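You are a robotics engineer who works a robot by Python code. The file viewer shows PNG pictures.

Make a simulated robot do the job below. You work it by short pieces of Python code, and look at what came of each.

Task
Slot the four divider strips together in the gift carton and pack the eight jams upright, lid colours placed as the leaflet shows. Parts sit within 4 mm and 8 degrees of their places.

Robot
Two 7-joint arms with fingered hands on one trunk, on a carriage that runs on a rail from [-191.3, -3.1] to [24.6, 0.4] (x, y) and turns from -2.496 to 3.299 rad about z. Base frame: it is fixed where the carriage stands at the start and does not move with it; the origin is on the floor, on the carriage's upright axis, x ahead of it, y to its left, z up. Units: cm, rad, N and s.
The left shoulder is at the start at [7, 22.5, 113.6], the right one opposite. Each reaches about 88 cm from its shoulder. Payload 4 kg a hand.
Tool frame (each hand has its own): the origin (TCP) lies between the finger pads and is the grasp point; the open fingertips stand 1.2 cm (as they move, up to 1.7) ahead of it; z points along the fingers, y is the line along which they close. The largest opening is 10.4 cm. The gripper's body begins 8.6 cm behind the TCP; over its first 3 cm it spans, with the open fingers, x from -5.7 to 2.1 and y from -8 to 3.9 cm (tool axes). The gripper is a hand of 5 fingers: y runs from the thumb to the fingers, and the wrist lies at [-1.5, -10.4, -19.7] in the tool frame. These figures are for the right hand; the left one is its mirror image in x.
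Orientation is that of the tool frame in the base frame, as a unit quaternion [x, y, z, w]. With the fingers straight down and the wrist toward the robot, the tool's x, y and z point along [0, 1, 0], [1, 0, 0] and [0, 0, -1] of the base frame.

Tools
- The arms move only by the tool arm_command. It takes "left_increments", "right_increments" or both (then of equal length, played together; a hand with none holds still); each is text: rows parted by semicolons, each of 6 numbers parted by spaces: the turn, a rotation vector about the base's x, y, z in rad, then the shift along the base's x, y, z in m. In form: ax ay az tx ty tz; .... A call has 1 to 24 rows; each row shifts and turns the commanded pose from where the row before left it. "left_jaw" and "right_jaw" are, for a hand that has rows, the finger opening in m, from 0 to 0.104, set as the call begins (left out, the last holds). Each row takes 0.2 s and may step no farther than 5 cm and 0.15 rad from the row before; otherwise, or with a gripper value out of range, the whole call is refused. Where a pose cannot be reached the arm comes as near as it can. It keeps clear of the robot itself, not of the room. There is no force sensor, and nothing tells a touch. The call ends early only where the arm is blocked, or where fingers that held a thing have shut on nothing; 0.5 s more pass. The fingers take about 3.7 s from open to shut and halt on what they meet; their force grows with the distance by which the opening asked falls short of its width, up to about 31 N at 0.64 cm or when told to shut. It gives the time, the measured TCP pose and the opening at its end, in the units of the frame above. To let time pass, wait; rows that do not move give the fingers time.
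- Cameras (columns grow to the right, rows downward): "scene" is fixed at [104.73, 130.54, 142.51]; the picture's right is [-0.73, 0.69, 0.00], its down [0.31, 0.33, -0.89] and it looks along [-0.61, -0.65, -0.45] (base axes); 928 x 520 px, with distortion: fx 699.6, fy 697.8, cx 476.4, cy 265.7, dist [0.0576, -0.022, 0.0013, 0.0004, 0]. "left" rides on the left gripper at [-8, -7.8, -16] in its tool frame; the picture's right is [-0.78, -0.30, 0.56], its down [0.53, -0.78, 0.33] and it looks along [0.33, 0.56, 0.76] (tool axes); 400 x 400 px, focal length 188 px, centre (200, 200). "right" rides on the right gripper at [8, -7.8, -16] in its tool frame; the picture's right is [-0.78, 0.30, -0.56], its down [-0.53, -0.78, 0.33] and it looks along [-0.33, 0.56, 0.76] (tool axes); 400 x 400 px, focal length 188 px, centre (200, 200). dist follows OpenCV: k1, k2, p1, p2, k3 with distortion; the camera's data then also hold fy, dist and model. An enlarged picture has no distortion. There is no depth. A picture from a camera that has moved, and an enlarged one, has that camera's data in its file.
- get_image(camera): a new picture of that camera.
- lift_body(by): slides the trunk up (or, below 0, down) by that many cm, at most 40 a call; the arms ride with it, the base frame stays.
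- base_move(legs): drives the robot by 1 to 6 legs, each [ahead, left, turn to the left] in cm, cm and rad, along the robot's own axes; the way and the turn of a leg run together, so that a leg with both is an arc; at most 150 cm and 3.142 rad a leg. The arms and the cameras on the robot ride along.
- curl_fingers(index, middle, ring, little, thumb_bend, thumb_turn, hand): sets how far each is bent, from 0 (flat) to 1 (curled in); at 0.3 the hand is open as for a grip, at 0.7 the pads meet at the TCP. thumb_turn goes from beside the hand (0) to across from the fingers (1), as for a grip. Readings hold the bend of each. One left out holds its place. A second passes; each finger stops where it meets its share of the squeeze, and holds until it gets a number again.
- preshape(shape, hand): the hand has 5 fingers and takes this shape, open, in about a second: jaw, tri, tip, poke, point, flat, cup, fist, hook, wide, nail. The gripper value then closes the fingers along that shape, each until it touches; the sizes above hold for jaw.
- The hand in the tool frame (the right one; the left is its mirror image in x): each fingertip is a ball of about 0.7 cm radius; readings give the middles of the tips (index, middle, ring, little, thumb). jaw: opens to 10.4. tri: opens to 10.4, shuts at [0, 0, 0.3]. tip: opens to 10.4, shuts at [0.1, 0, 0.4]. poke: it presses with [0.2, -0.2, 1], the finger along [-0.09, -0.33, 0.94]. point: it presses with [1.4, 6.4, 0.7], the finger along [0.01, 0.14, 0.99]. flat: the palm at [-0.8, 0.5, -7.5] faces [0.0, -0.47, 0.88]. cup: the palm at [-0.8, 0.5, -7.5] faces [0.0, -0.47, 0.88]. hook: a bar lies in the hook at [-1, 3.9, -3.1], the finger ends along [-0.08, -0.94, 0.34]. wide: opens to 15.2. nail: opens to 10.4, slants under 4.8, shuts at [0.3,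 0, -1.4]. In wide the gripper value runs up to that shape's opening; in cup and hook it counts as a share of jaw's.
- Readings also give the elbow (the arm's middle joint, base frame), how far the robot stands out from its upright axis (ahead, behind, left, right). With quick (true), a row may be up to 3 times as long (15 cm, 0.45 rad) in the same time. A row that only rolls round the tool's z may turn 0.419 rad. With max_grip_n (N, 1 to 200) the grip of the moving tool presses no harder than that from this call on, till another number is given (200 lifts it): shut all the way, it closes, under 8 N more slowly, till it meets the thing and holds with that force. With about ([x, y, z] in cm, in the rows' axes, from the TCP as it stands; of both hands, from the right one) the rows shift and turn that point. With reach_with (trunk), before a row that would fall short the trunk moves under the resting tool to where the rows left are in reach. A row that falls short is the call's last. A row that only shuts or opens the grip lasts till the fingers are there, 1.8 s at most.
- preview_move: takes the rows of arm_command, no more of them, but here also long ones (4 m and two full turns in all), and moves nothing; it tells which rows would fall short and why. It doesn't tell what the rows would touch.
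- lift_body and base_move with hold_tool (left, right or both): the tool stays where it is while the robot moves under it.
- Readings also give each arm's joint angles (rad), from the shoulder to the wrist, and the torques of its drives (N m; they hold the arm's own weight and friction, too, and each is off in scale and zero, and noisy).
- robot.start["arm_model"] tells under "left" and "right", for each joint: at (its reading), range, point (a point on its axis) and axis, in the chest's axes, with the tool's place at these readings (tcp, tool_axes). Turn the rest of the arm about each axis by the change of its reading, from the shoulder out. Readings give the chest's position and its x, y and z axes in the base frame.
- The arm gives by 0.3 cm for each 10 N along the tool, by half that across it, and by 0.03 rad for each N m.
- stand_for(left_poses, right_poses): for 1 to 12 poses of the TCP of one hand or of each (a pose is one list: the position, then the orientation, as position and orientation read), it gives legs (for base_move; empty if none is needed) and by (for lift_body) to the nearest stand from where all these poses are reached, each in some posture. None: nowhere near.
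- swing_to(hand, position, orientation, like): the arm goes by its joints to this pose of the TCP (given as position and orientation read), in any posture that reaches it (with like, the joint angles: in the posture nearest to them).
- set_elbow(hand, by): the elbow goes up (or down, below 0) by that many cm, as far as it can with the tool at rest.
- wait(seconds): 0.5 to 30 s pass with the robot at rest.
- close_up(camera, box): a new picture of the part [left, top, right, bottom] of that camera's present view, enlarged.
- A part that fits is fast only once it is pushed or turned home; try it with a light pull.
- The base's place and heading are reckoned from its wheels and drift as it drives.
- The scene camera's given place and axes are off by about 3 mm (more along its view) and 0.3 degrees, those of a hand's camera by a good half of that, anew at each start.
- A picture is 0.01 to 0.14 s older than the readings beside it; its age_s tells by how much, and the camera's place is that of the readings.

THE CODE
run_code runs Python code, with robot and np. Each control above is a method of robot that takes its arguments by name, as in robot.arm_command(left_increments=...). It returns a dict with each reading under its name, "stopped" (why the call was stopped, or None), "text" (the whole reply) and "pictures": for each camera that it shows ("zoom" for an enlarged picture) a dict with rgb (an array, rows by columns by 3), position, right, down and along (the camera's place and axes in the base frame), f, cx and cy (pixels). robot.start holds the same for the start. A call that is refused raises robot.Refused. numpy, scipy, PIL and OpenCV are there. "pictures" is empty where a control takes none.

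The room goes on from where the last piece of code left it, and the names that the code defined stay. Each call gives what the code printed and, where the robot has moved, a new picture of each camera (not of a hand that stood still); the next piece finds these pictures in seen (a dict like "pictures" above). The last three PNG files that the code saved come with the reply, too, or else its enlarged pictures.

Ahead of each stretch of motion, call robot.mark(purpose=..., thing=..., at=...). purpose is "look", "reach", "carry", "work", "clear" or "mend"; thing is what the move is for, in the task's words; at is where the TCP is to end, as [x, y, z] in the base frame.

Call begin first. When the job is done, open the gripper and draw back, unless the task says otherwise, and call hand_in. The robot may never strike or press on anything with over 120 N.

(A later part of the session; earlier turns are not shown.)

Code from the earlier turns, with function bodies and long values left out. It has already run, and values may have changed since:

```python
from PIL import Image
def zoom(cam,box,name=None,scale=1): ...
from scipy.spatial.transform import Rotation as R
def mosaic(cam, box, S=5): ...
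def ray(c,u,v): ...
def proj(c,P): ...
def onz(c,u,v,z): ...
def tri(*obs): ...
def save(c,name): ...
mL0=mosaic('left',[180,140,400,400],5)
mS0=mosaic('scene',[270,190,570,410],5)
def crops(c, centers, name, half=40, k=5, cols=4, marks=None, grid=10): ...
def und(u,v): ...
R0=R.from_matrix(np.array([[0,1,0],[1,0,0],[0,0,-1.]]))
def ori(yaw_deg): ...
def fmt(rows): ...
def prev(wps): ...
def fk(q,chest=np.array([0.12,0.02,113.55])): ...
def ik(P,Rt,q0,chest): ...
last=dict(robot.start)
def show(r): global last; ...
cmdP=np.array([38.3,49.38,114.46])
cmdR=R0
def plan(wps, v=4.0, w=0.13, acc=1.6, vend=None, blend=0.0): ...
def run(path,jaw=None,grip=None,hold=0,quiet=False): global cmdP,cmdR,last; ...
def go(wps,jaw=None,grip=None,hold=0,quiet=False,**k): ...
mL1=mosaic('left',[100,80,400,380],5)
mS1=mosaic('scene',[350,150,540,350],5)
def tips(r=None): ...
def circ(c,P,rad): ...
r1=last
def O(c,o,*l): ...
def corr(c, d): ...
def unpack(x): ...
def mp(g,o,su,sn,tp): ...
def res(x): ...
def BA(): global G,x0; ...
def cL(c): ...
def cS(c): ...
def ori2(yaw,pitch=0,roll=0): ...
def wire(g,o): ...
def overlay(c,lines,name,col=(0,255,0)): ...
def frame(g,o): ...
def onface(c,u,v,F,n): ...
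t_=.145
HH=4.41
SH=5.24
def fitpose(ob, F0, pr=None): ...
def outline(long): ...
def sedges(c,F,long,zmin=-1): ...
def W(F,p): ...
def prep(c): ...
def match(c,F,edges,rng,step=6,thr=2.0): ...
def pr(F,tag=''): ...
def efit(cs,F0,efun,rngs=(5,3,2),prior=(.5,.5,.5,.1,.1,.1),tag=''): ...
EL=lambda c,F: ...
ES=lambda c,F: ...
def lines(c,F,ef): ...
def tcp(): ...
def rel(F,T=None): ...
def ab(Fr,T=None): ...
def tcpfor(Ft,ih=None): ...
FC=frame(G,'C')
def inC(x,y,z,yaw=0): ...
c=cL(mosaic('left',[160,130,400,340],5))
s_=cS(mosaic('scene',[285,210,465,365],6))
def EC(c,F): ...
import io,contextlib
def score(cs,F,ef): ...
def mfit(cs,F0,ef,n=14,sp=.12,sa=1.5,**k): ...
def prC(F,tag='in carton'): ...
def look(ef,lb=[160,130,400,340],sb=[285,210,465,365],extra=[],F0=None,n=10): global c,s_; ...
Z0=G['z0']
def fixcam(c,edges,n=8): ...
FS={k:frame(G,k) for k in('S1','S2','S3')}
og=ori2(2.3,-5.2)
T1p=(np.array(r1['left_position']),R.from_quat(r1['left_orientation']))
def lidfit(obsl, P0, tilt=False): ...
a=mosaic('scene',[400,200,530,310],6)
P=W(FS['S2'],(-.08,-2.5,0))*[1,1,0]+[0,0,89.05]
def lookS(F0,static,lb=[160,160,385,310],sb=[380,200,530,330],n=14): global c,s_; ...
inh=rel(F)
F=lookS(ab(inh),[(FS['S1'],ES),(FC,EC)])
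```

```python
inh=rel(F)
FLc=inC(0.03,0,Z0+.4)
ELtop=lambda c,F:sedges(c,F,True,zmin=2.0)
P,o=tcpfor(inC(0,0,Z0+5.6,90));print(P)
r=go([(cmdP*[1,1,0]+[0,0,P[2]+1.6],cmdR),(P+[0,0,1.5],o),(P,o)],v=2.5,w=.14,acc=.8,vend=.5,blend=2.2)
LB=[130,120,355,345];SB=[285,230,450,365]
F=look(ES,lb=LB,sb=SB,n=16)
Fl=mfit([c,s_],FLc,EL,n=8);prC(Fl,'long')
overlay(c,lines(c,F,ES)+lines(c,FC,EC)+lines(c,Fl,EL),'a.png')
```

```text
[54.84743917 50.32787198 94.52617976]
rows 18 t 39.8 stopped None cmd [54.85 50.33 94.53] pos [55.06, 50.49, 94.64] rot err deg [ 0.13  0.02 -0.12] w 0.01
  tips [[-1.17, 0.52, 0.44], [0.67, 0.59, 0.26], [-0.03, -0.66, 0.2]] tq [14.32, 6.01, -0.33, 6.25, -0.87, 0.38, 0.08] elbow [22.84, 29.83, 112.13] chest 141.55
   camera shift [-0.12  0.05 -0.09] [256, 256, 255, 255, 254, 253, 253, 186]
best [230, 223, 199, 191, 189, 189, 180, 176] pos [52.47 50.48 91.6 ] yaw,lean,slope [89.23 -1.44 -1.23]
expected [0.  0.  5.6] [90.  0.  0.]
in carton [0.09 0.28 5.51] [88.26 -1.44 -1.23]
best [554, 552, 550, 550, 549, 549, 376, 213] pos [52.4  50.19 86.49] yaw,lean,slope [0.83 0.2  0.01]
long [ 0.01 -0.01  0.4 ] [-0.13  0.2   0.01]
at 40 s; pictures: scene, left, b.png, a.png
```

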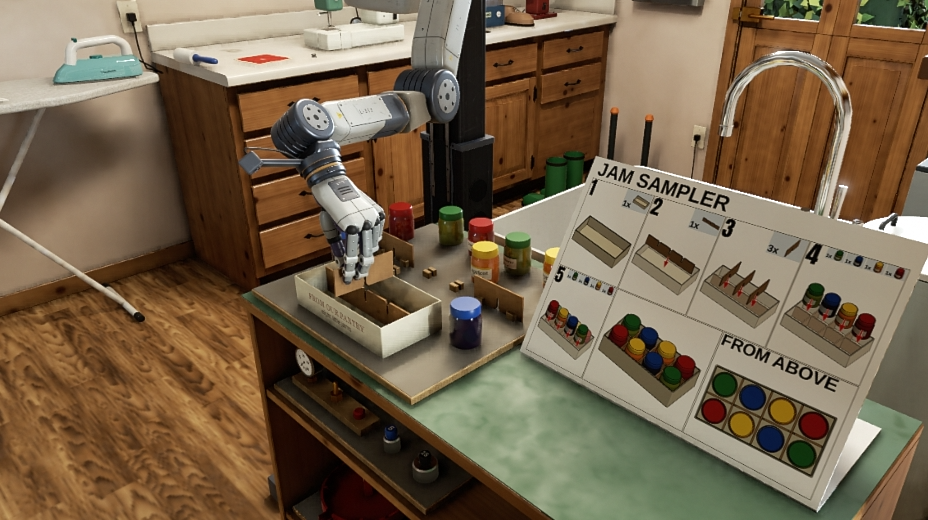

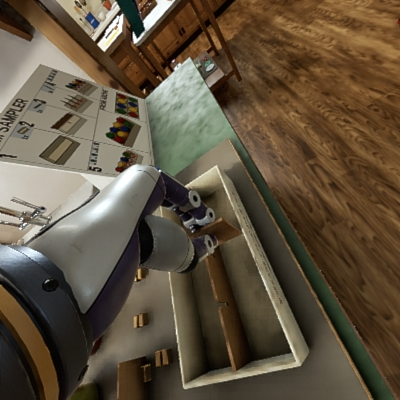

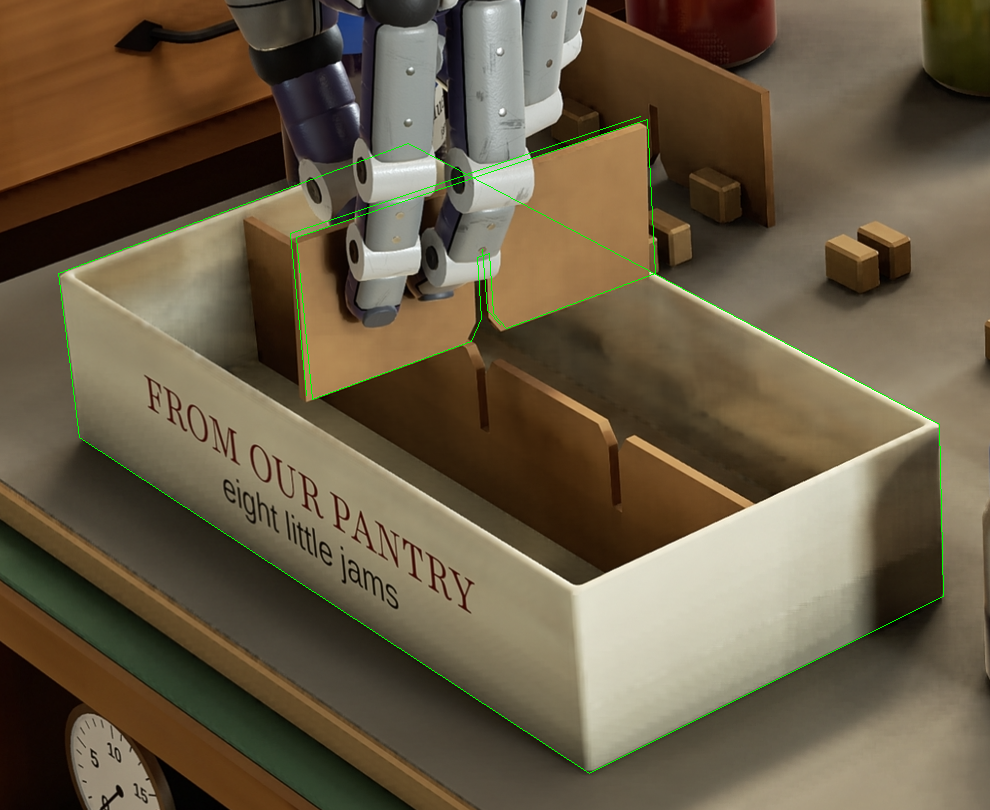

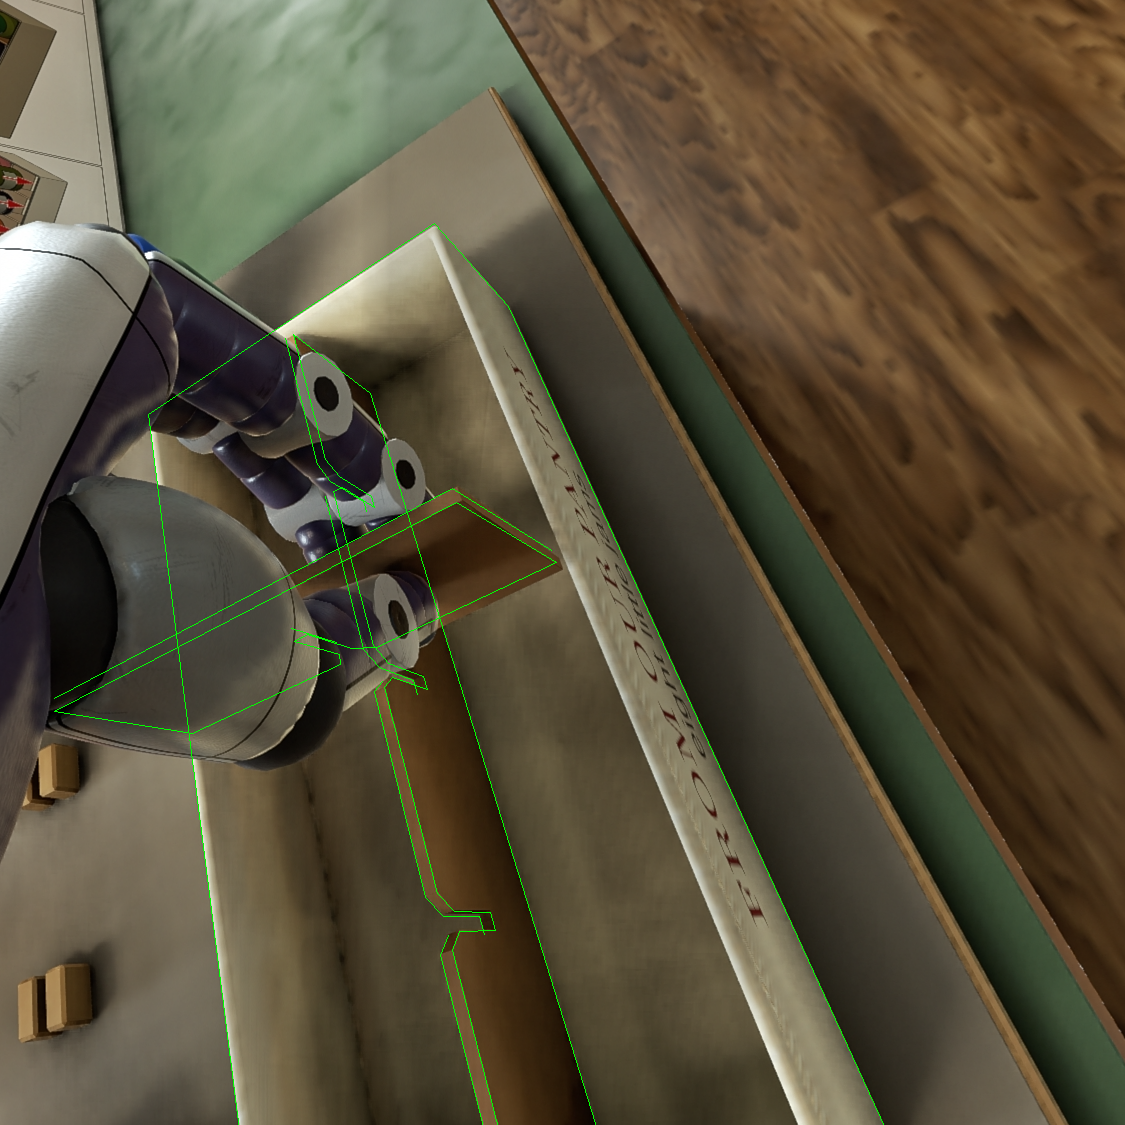

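```python
LB=[140,150,330,400]
def camT(c): return (np.array(c['position']),R.from_matrix(np.c_[c['right'],c['down'],c['along']]))
c=cL(mosaic('left',LB,5));c=fixcam(c,lines(c,FC,EC)+lines(c,Fl,EL))
d=np.array([-50,-150])
F=fitpose([(c,(t_,-SH,HH),*(d+(456,489))),(c,(-t_,-SH,0),*(d+(559,569))),(s_,(t_,-SH,0),308,400),(s_,(t_,-SH,HH),297,238),(s_,(t_,SH,HH),646,124),(s_,(t_,SH,0),650,276),(s_,(t_,.53,0),499,331)],F)
F=mfit([c,s_],F,ES,n=12,sp=.04,sa=.7);prC(F);prC(mfit([c,s_],Fl,EL,n=2),'long')
overlay(c,lines(c,F,ES)+lines(c,FC,EC)+lines(c,Fl,EL),'a.png')
def corners(F,name='b.png'):
    crops(s_,[proj(s_,W(F,p)) for p in [(0,-SH,HH),(0,-SH,0),(0,0,.3),(0,SH,0),(0,SH,HH)]],'t1.jpg',half=25,k=6,cols=5,marks=[proj(s_,l) for l in lines(s_,F,ES)])
    e=-SH if rel(F,camT(c))[1].apply([0,1,0])[0]<0 else SH
    crops(c,[proj(c,W(F,p)) for p in [(0,e,HH),(0,e,0),(0,e*.5,HH),(0,e*.6,0)]],'t2.jpg',half=25,k=6,cols=5,marks=[proj(c,l) for l in lines(c,F,ES)])
    Image.fromarray(np.vstack([np.array(Image.open('t1.jpg')),np.array(Image.open('t2.jpg'))])).save(name)
corners(F)
```

```text
camera shift [-0.11 -0.   -0.08] [719, 718, 718, 718, 718, 716, 716, 329]
pos [52.51 50.27 91.52] yaw,lean(y),slope(x) deg [89.44  0.46 -1.7 ] rms 1.12 sd [0.01 0.02 0.01] [0.3  0.13 0.2 ]
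best [361, 358, 358, 358, 358, 358, 354, 352] pos [52.54 50.29 91.48] yaw,lean,slope [89.04  1.53 -1.34]
in carton [0.16 0.08 5.39] [88.07  1.53 -1.34]
best [623, 623] pos [52.4  50.19 86.49] yaw,lean,slope [0.82 0.2  0.06]
long [ 0.01 -0.01  0.4 ] [-0.15  0.2   0.06]
at 40 s; pictures: a.png, b.png
```

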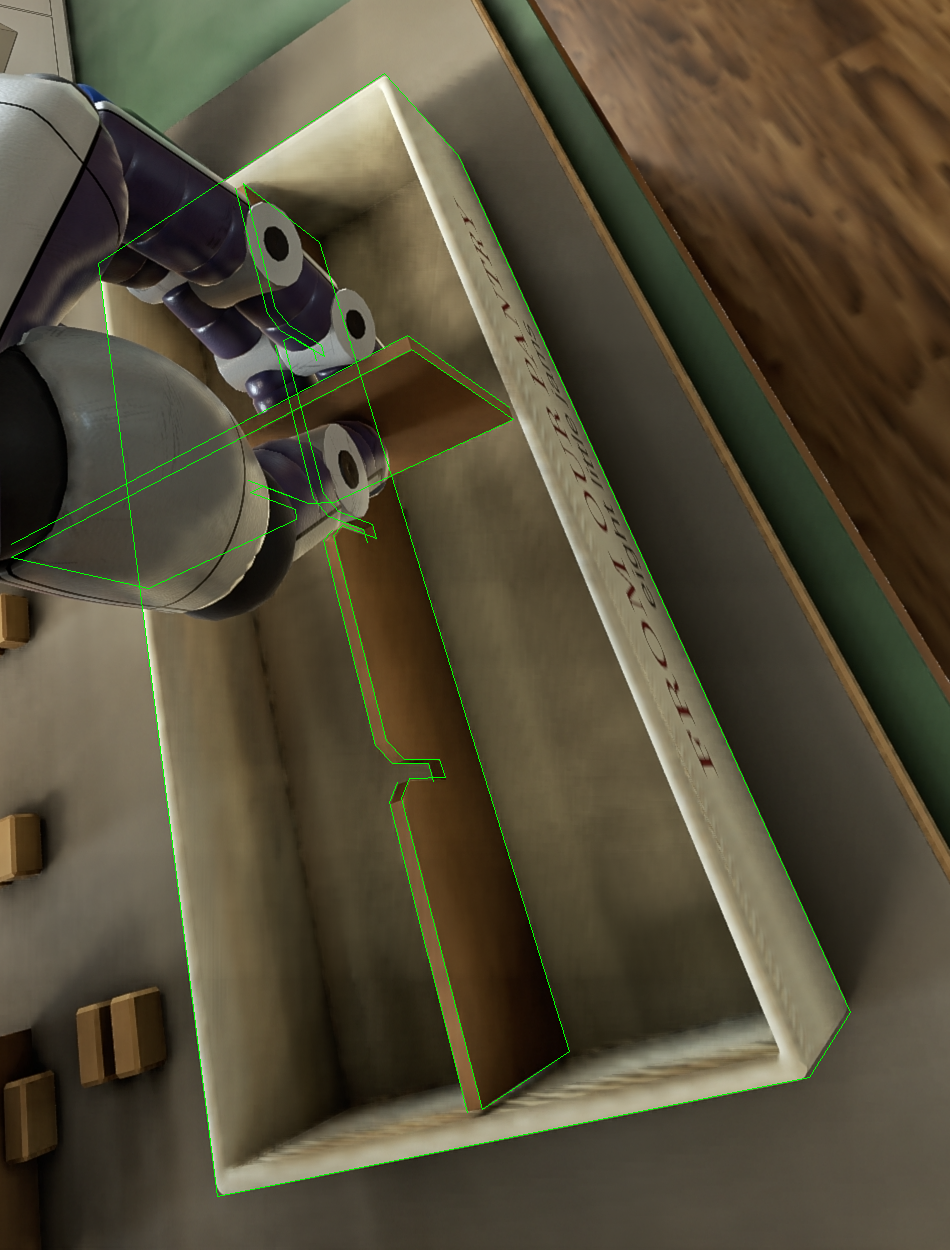

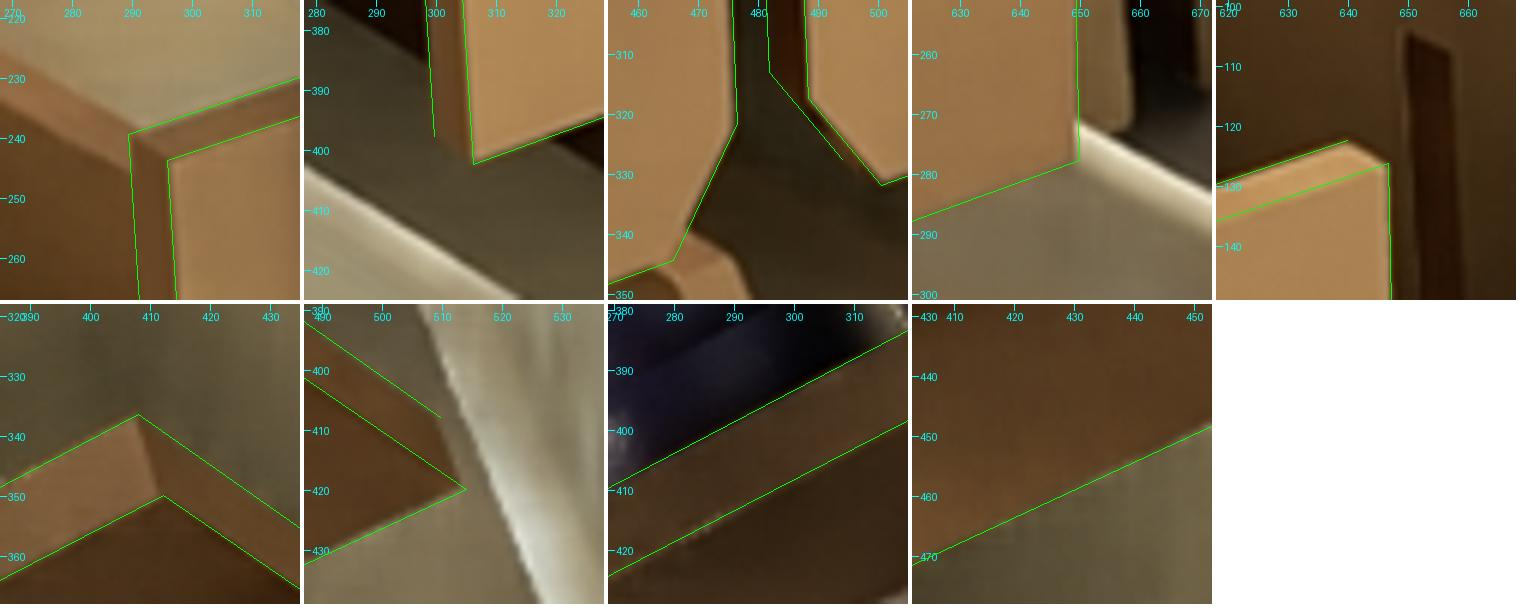

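```python
static=[(FC,EC),(Fl,EL)]
def keep(F):
    global inh,inc
    inh=rel(F);inc=rel(F,camT(c))
def look2(n=12,withlong=True,pic=False):
    global c,s_,Fl
    c=cL(mosaic('left',LB,5));s_=cS(mosaic('scene',SB,6))
    c=fixcam(c,[l for Fe,e in static for l in lines(c,Fe,e)])
    F0=ab(inc,camT(c));F=mfit([c,s_],F0,ES,n=n,sp=.04,sa=.7);prC(ab(inh),'commanded');prC(F0,'by camera');prC(F)
    if withlong: Fl=mfit([c,s_],Fl,EL,n=5,sp=.04,sa=.7);prC(Fl,'long')
    if pic: overlay(s_,lines(s_,F,ES)+lines(s_,FC,EC),'a.png')
    corners(F);keep(F);return F
keep(F)
P,o=tcpfor(inC(0,0,Z0+5.12,90));r=go([(P,o)],v=.6,acc=.4)
F=look2()
```

```text
rows 2 t 40.7 stopped None cmd [54.76 50.24 94.2 ] pos [54.71, 50.25, 94.38] rot err deg [0.02 0.14 0.1 ] w 0.02
  tips [[-0.98, 0.62, 0.35], [1.14, 0.53, 0.3], [-0.03, -0.66, 0.2]] tq [14.85, 4.99, -0.52, 5.92, -0.96, 0.27, 0.08] elbow [23.38, 29.69, 112.49] chest 141.55
   camera shift [-0.17 -0.06 -0.06] [715, 712, 708, 707, 381, 333, 329, 313]
best [165, 163, 158, 153, 153, 151, 151, 150] pos [52.26 50.14 91.35] yaw,lean,slope [93.06 -1.07  1.37]
commanded [0.   0.   5.12] [90.  0.  0.]
by camera [-0.09 -0.04  5.15] [90.23  0.1   0.12]
in carton [-0.13 -0.05  5.26] [92.1  -1.07  1.37]
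best [645, 644, 644, 644, 644] pos [52.4  50.19 86.49] yaw,lean,slope [0.82 0.17 0.04]
long [ 0.01 -0.01  0.4 ] [-0.15  0.17  0.04]
at 41 s; pictures: scene, left, b.png
```

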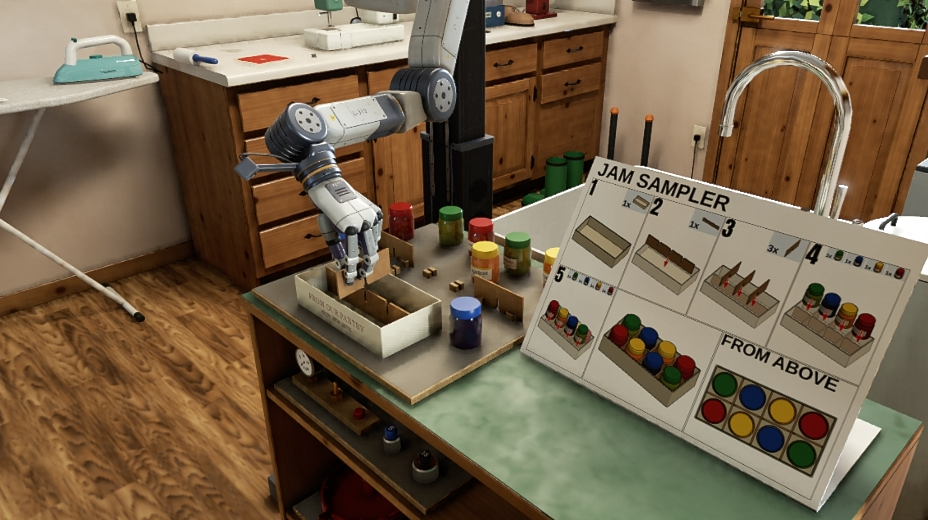

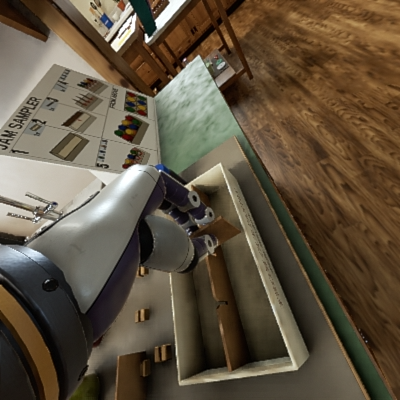

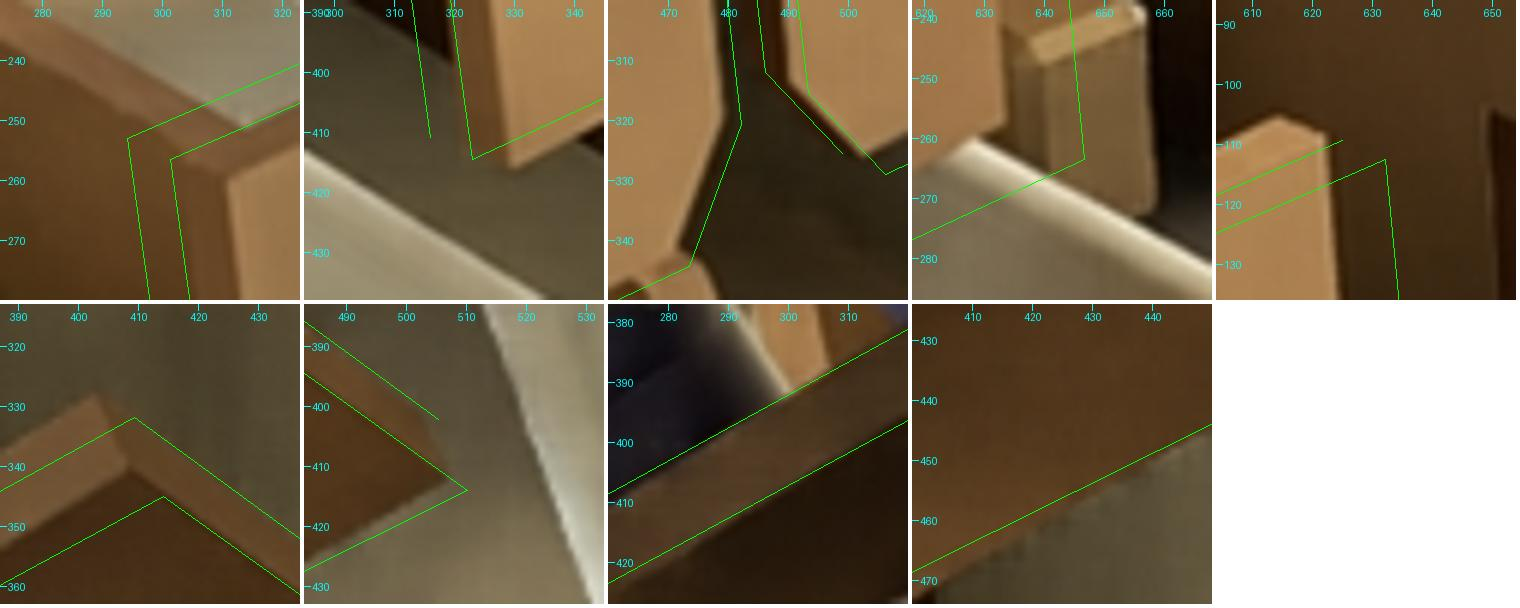

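```python
F=fitpose([(c,(t_,-SH,HH),403,328),(c,(-t_,-SH,HH),408.3,340),(c,(-t_,-SH,0),507,412),(s_,(t_,-SH,0),329.5,416),(s_,(t_,-SH,HH),310.7,260),(s_,(t_,SH,HH),622,108.3),(s_,(t_,SH,0),633.5,257.5),(s_,(t_,.53,0),502.5,326)],F)
F=mfit([c,s_],F,ES,n=8,sp=.04,sa=.7);prC(F);keep(F);corners(F)
overlay(s_,lines(s_,F,ES),'a.png');Image.fromarray(c['rgb'][150:650,100:600]).resize((1000,1000),Image.BICUBIC).save('c.png')
print('tips in strip frame',F[1].inv().apply(tips()-F[0]).round(2));print(last['left_bend'])
```

```text
pos [52.18 49.88 91.28] yaw,lean(y),slope(x) deg [97.06  0.03  1.26] rms 0.41 sd [0.01 0.02 0.01] [0.28 0.12 0.17]
best [335, 335, 335, 335, 334, 334, 334, 333] pos [52.18 49.89 91.29] yaw,lean,slope [97.02  0.07  1.37]
in carton [-0.21 -0.31  5.2 ] [96.05  0.07  1.37]
tips in strip frame [[ 0.67 -3.49  2.9 ]
 [ 0.64 -1.36  2.87]
 [-0.94  0.24  9.65]
 [-1.06  1.45 10.  ]
 [-0.59 -2.5   2.89]]
[0.7, 0.71, 1.0, 1.0, 0.69, 1.0]
at 41 s; pictures: b.png, a.png, c.png
```

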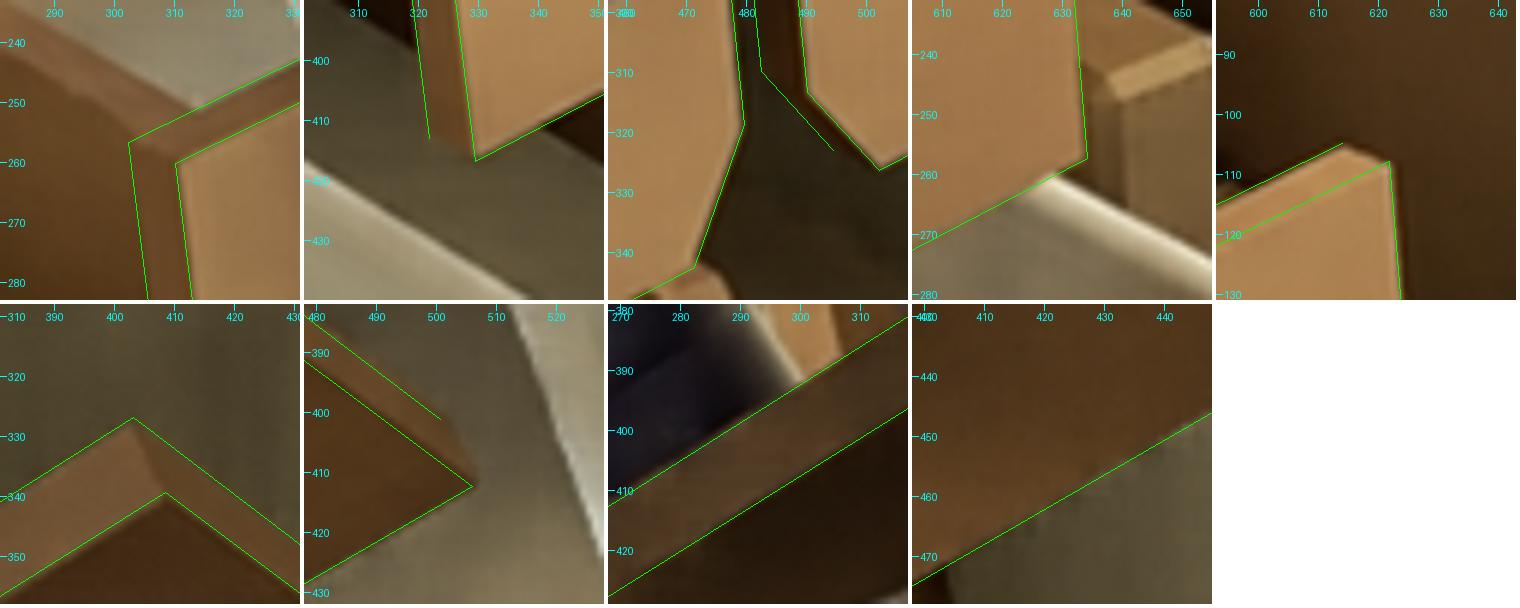

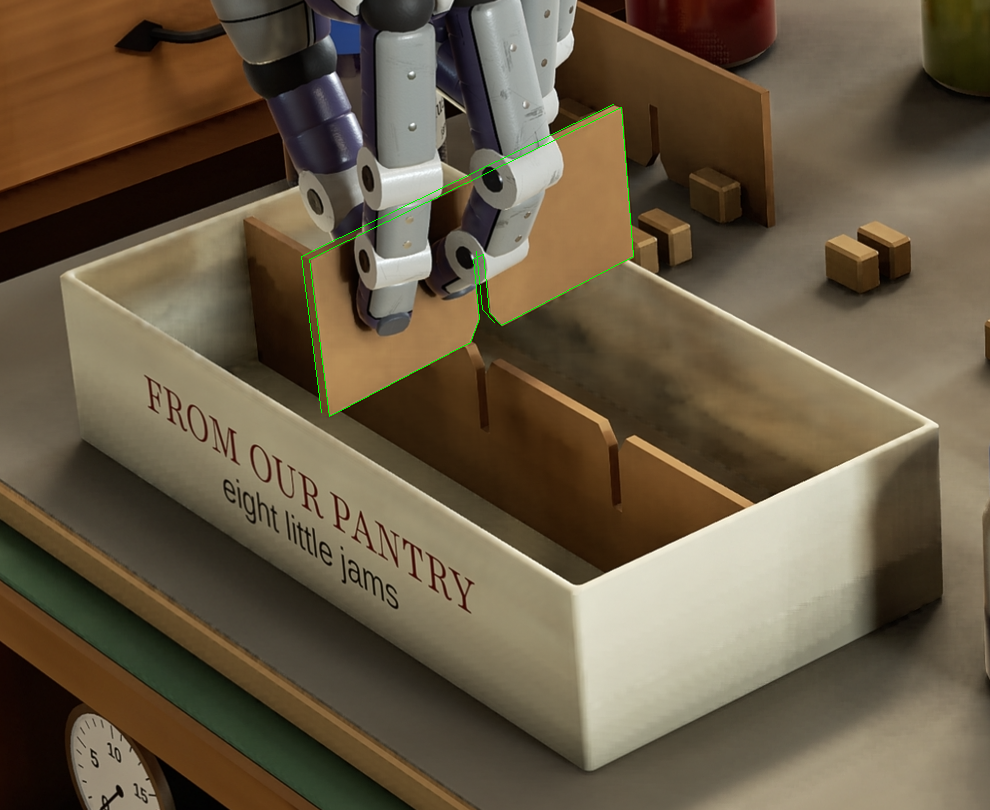

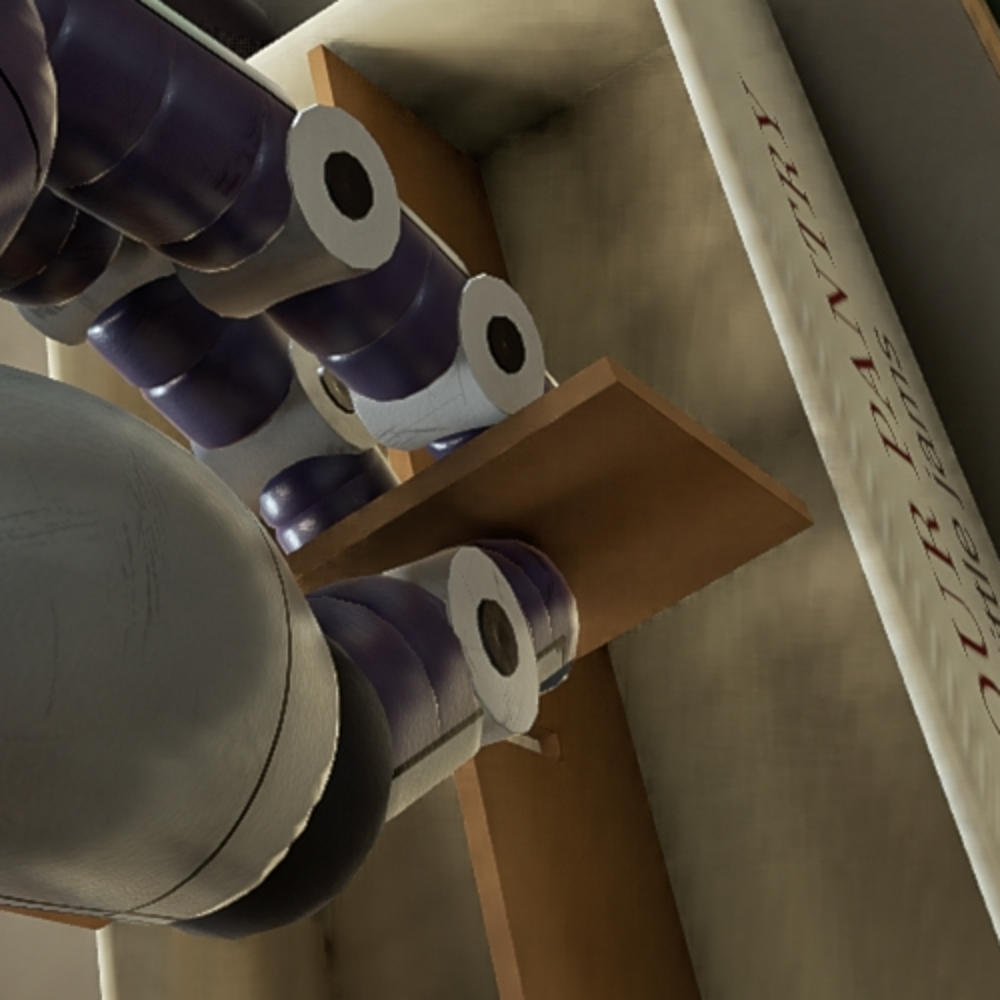

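```python
def loc(p): return F[1].inv().apply(p-F[0]).round(2)
for n,a,b in [('middle DIP inner cap',(466,259),(267.5,345)),('index DIP outer cap',(363,260),(352.5,322)),('index PIP',(369,178),(274.5,242)),('thumb IP',(316,203),(349,468))]:
    p,e=tri((s_,*a),(c,*b));print(n,loc(p),e)
crops(s_,[(470,230)],'a.png',half=110,k=4,cols=1,grid=20,marks=[proj(s_,W(F,[(0,-.145,HH),(4,-.145,HH),(4,-.145,2.5),(0,-.145,2.5)]))])
```

```text
middle DIP inner cap [ 2.1  -2.07  3.71] [0.03, 0.03]
index DIP outer cap [ 0.96 -4.3   4.28] [0.0, 0.0]
index PIP [ 1.59 -4.36  6.73] [0.03, 0.03]
thumb IP [-1.83 -3.35  4.55] [0.0, 0.0]
at 41 s; pictures: a.png
```

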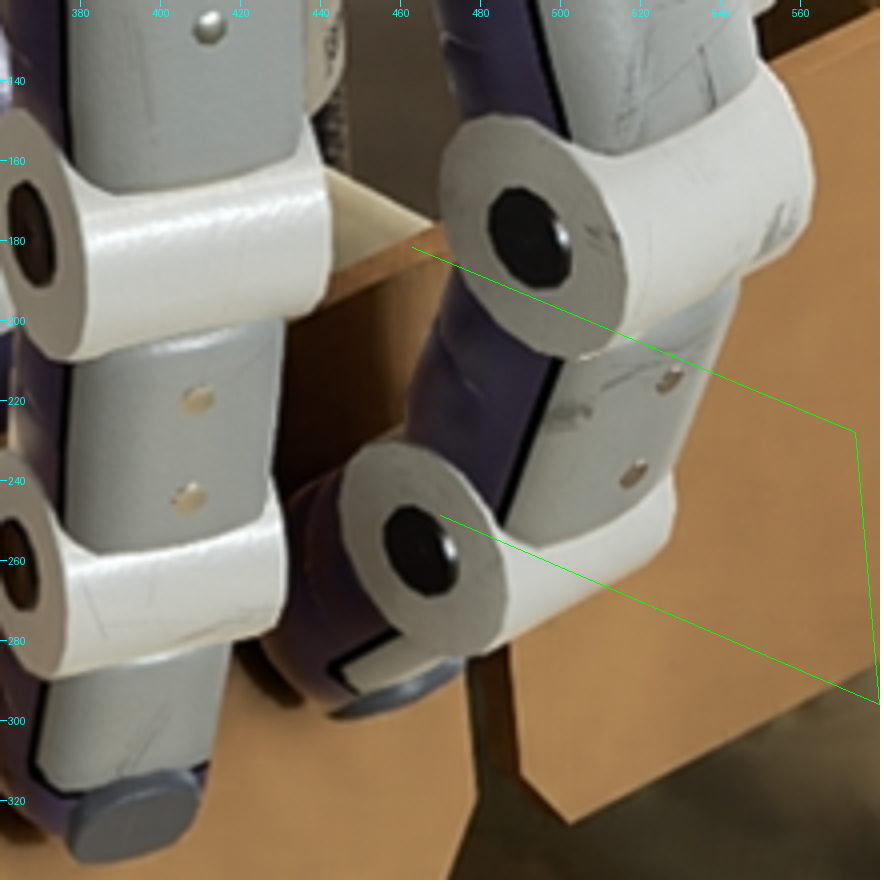

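```python
P,o=tcpfor(inC(0,0,Z0+5.1,90));r=go([(P,o)],v=.6,w=.05,acc=.4)
F=look2(withlong=False)
```

```text
rows 4 t 41.7 stopped None cmd [54.91 50.27 94.17] pos [54.99, 50.37, 94.35] rot err deg [-0.05  0.08 -0.23] w 0.01
  tips [[-0.98, 0.62, 0.35], [0.84, 0.51, 0.31], [-0.25, -0.69, 0.2]] tq [13.38, 5.83, 0.24, 6.2, -0.82, 0.44, 0.03] elbow [21.7, 30.25, 111.74] chest 141.55
   camera shift [-0.22 -0.1  -0.11] [604, 595, 353, 350, 315, 293, 272, 233]
best [329, 328, 328, 328, 325, 324, 318, 318] pos [52.44 49.87 91.15] yaw,lean,slope [90.97  1.73 -0.71]
commanded [0.  0.  5.1] [90.  0.  0.]
by camera [ 0.02 -0.33  5.18] [89.89  0.26 -0.13]
in carton [ 0.05 -0.33  5.06] [90.01  1.73 -0.71]
at 42 s; pictures: scene, left, b.png
```

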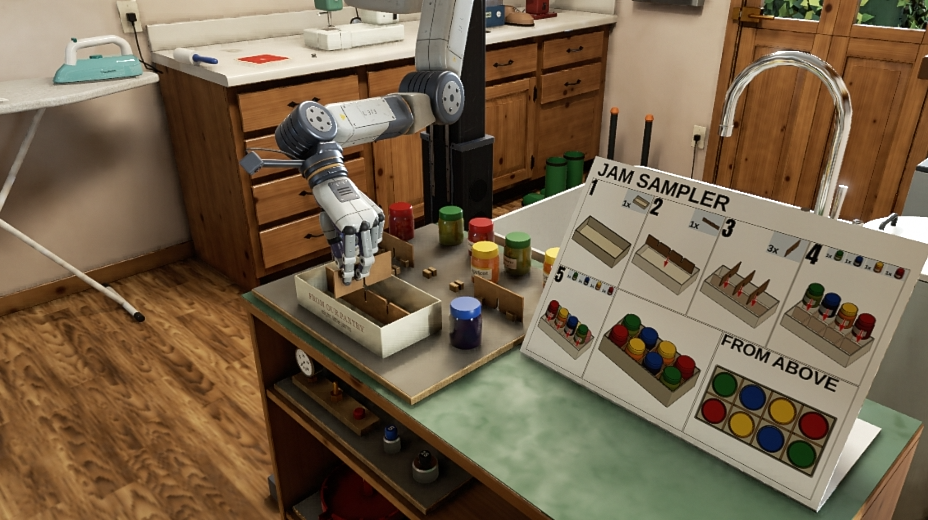

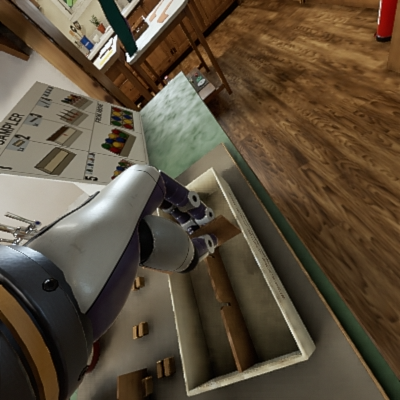

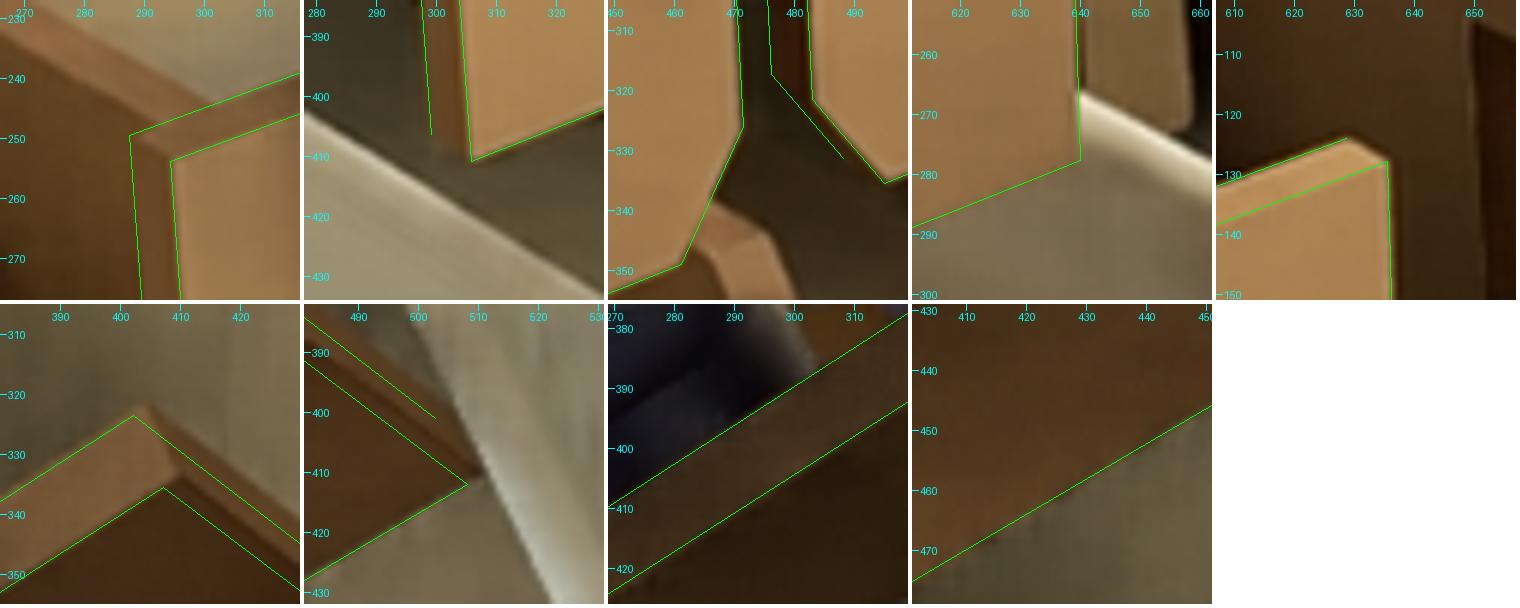

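```python
craw=cL(mosaic('left',LB,5))
cc=fixcam(craw,[l for Fe,e in static for l in lines(craw,Fe,e)],n=20)
print(np.degrees((camT(cc)[1]*camT(craw)[1].inv()).as_rotvec()))
overlay(cc,lines(cc,FC,EC)+lines(cc,Fl,EL),'a.png')
print(rel(camT(craw),(np.array(last['left_position']),R.from_quat(last['left_orientation'])))[0])
```

```text
camera shift [-0.23  0.14 -0.12] [688, 688, 687, 614, 614, 606, 596, 515, 376, 359, 354, 329, 317, 295, 289, 284, 279, 273, 253, 236]
[0.0118665  0.00822239 0.00068735]
[ -7.96967223  -7.88500133 -16.04357836]
at 42 s; pictures: a.png
```

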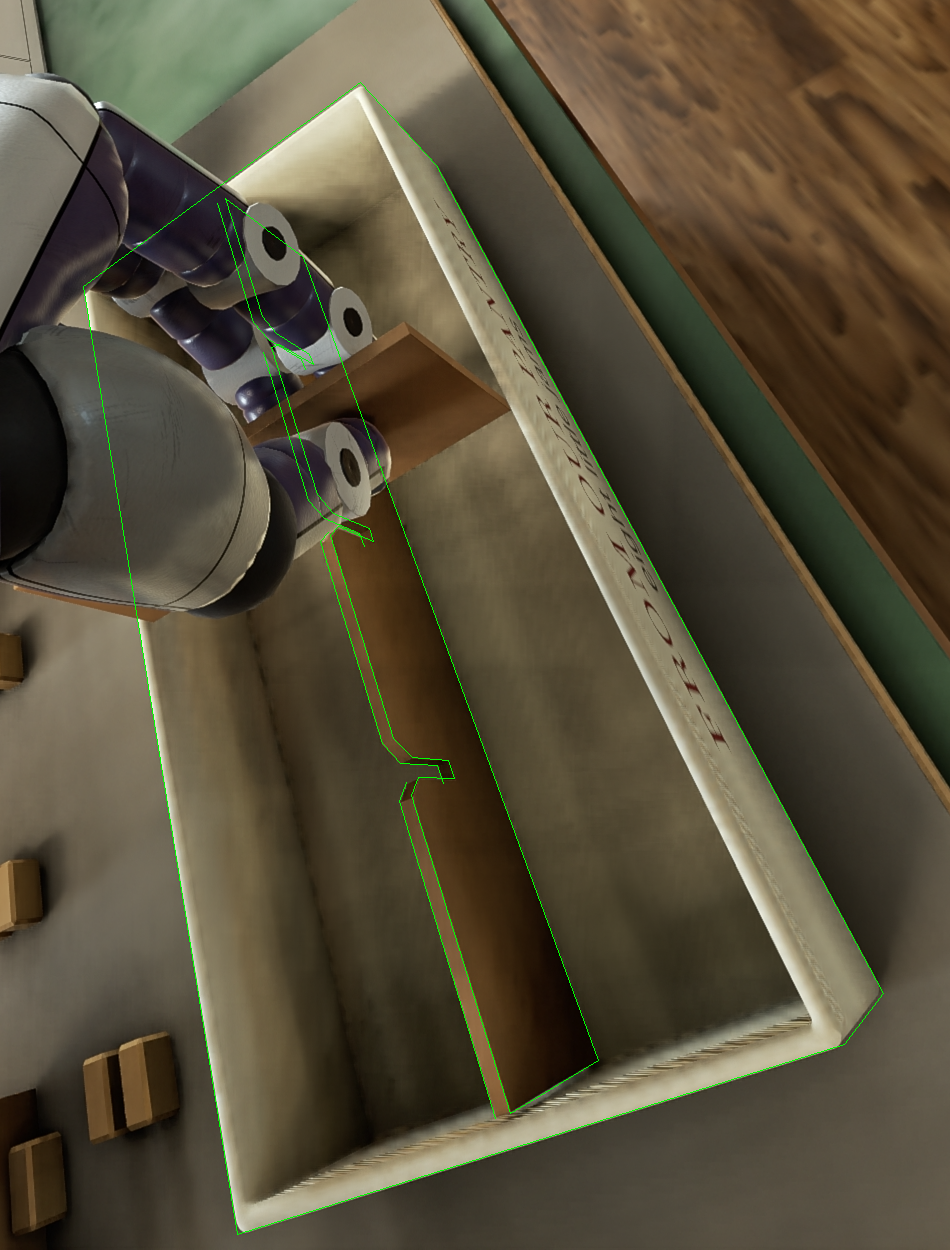

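```python
bias=np.array([-.17,.03,-.08])
def fixcam(c,edges,n=16,b=None):
    o=np.array(c['position'],float);E=[e-o for e in edges];ef=lambda c,F:E;rg=np.random.default_rng(1);out=[]
    b=bias*np.clip((cmdR*R0.inv()).as_euler('ZYX',degrees=True)[0]/90,0,1)
    for i in range(n):
        with contextlib.redirect_stdout(io.StringIO()):
            F=efit([c],(o-b+(rg.normal(0,.1,3) if i else 0),R.identity()),ef,rngs=(8,5,3,2),prior=(.02,.02,.02,.0003,.0003,.0003))
        out.append((score([c],F,ef)-100*((F[0]+b-o)**2).sum(),F))
    out.sort(key=lambda a:-a[0]);F=out[0][1]
    e=dict(c);Ri=F[1].inv();e.update(position=o+Ri.apply(o-F[0]),right=Ri.apply(c['right']),down=Ri.apply(c['down']),along=Ri.apply(c['along']))
    print('   camera shift',(e['position']-o).round(2),np.degrees(Ri.as_rotvec()).round(2),[int(a[0]) for a in out[:8]]);return e
c=fixcam(craw,[l for Fe,e in static for l in lines(craw,Fe,e)])
F=mfit([c,s_],ab(inc,camT(c)),ES,n=14,sp=.07,sa=1);prC(F);keep(F);corners(F)
```

```text
camera shift [-0.23  0.14 -0.13] [ 0.03  0.02 -0.01] [702, 701, 701, 700, 700, 700, 699, 699]
best [362, 362, 362, 362, 362, 361, 361, 360] pos [52.54 50.04 91.25] yaw,lean,slope [91.01  1.65 -0.8 ]
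in carton [ 0.16 -0.16  5.17] [90.05  1.65 -0.8 ]
at 42 s; pictures: b.png
```

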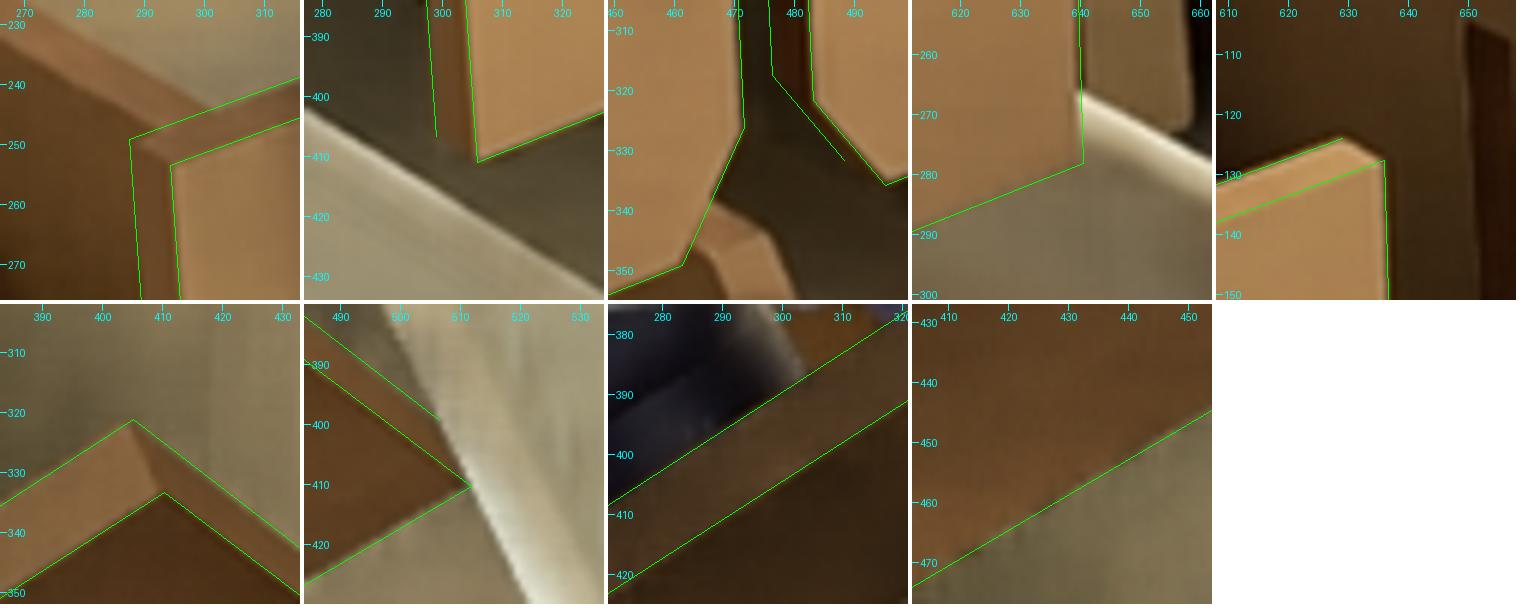

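```python
P,o=tcpfor(inC(0.04,-.02,Z0+5.05,90));r=go([(P,o)],v=.3,w=.02,acc=.2)
F=look2(withlong=False)
```

```text
rows 3 t 42.7 stopped None cmd [54.83 50.33 94.02] pos [54.85, 50.27, 94.31] rot err deg [-0.3  -0.07 -0.11] w 0.01
  tips [[-0.98, 0.62, 0.35], [0.84, 0.51, 0.31], [-0.13, -0.69, 0.26]] tq [13.63, 5.32, -0.13, 6.3, -1.0, 0.4, 0.1] elbow [21.3, 29.97, 111.65] chest 141.55
   camera shift [-0.17  0.08 -0.03] [ 0.12 -0.01  0.07] [727, 727, 726, 725, 724, 724, 723, 723]
best [359, 358, 356, 356, 356, 355, 354, 353] pos [52.32 50.22 91.1 ] yaw,lean,slope [90.56  0.16 -0.01]
commanded [ 0.04 -0.02  5.05] [90.  0.  0.]
by camera [-0.04  0.    5.02] [89.98  0.15  0.01]
in carton [-0.06  0.03  5.01] [89.59  0.16 -0.01]
at 43 s; pictures: scene, b.png
```

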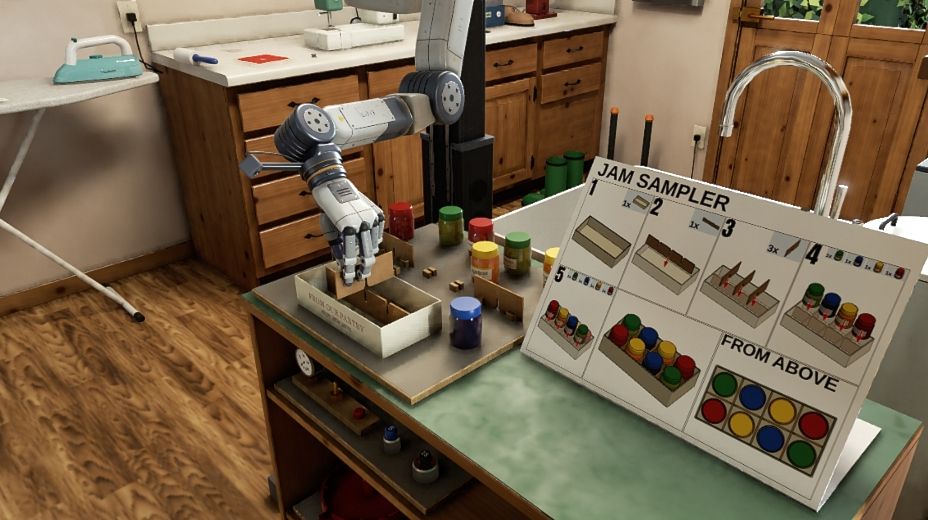

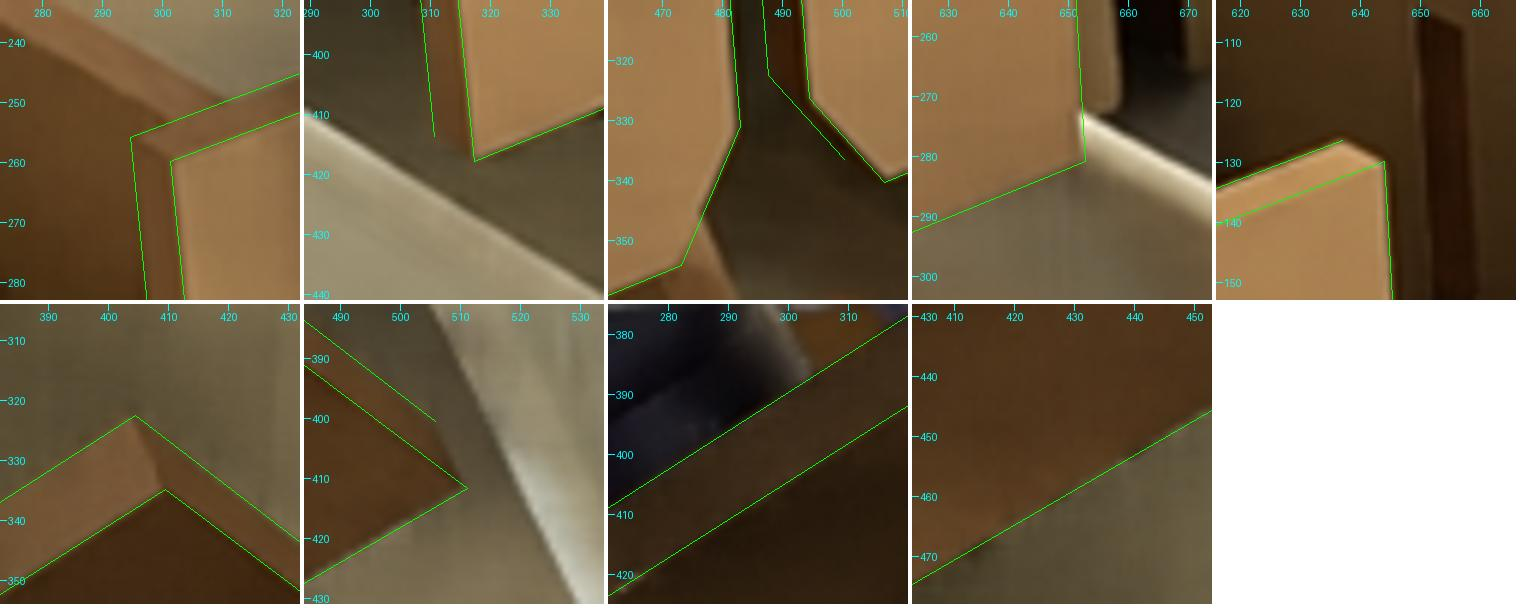

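```python
robot.mark(purpose='work',thing='short divider strip',at=[54.85,50.3,89.3])
r=go([(cmdP+[.04,0,-.05],cmdR),(cmdP+[.04,-.01,-.65],cmdR)],v=.3,acc=.15,vend=.3)
F=look2()
```

```text
rows 4 t 43.9 stopped None cmd [54.87 50.32 93.37] pos [55.1, 50.29, 93.53] rot err deg [-0.3  -0.07 -0.11] w 0.05
  tips [[-0.25, 0.48, 0.36], [1.0, 0.51, 0.25], [0.05, -0.73, 0.24]] tq [13.5, 5.44, -0.06, 5.94, -0.96, 0.24, 0.05] elbow [21.78, 30.48, 111.6] chest 141.55
   camera shift [-0.19 -0.   -0.21] [ 0.03  0.02 -0.03] [745, 745, 745, 743, 742, 742, 741, 741]
best [221, 204, 192, 190, 189, 185, 172, 169] pos [52.32 50.1  90.54] yaw,lean,slope [92.49 -0.55  1.24]
commanded [-0.02  0.02  4.36] [89.59  0.16 -0.01]
by camera [ 0.13 -0.06  4.34] [89.55  0.26 -0.13]
in carton [-0.06 -0.1   4.45] [91.52 -0.55  1.24]
best [559, 557, 557, 556, 556] pos [52.39 50.21 86.52] yaw,lean,slope [0.98 0.16 0.07]
long [0.   0.02 0.43] [0.02 0.16 0.07]
at 44 s; pictures: scene, left, b.png
```

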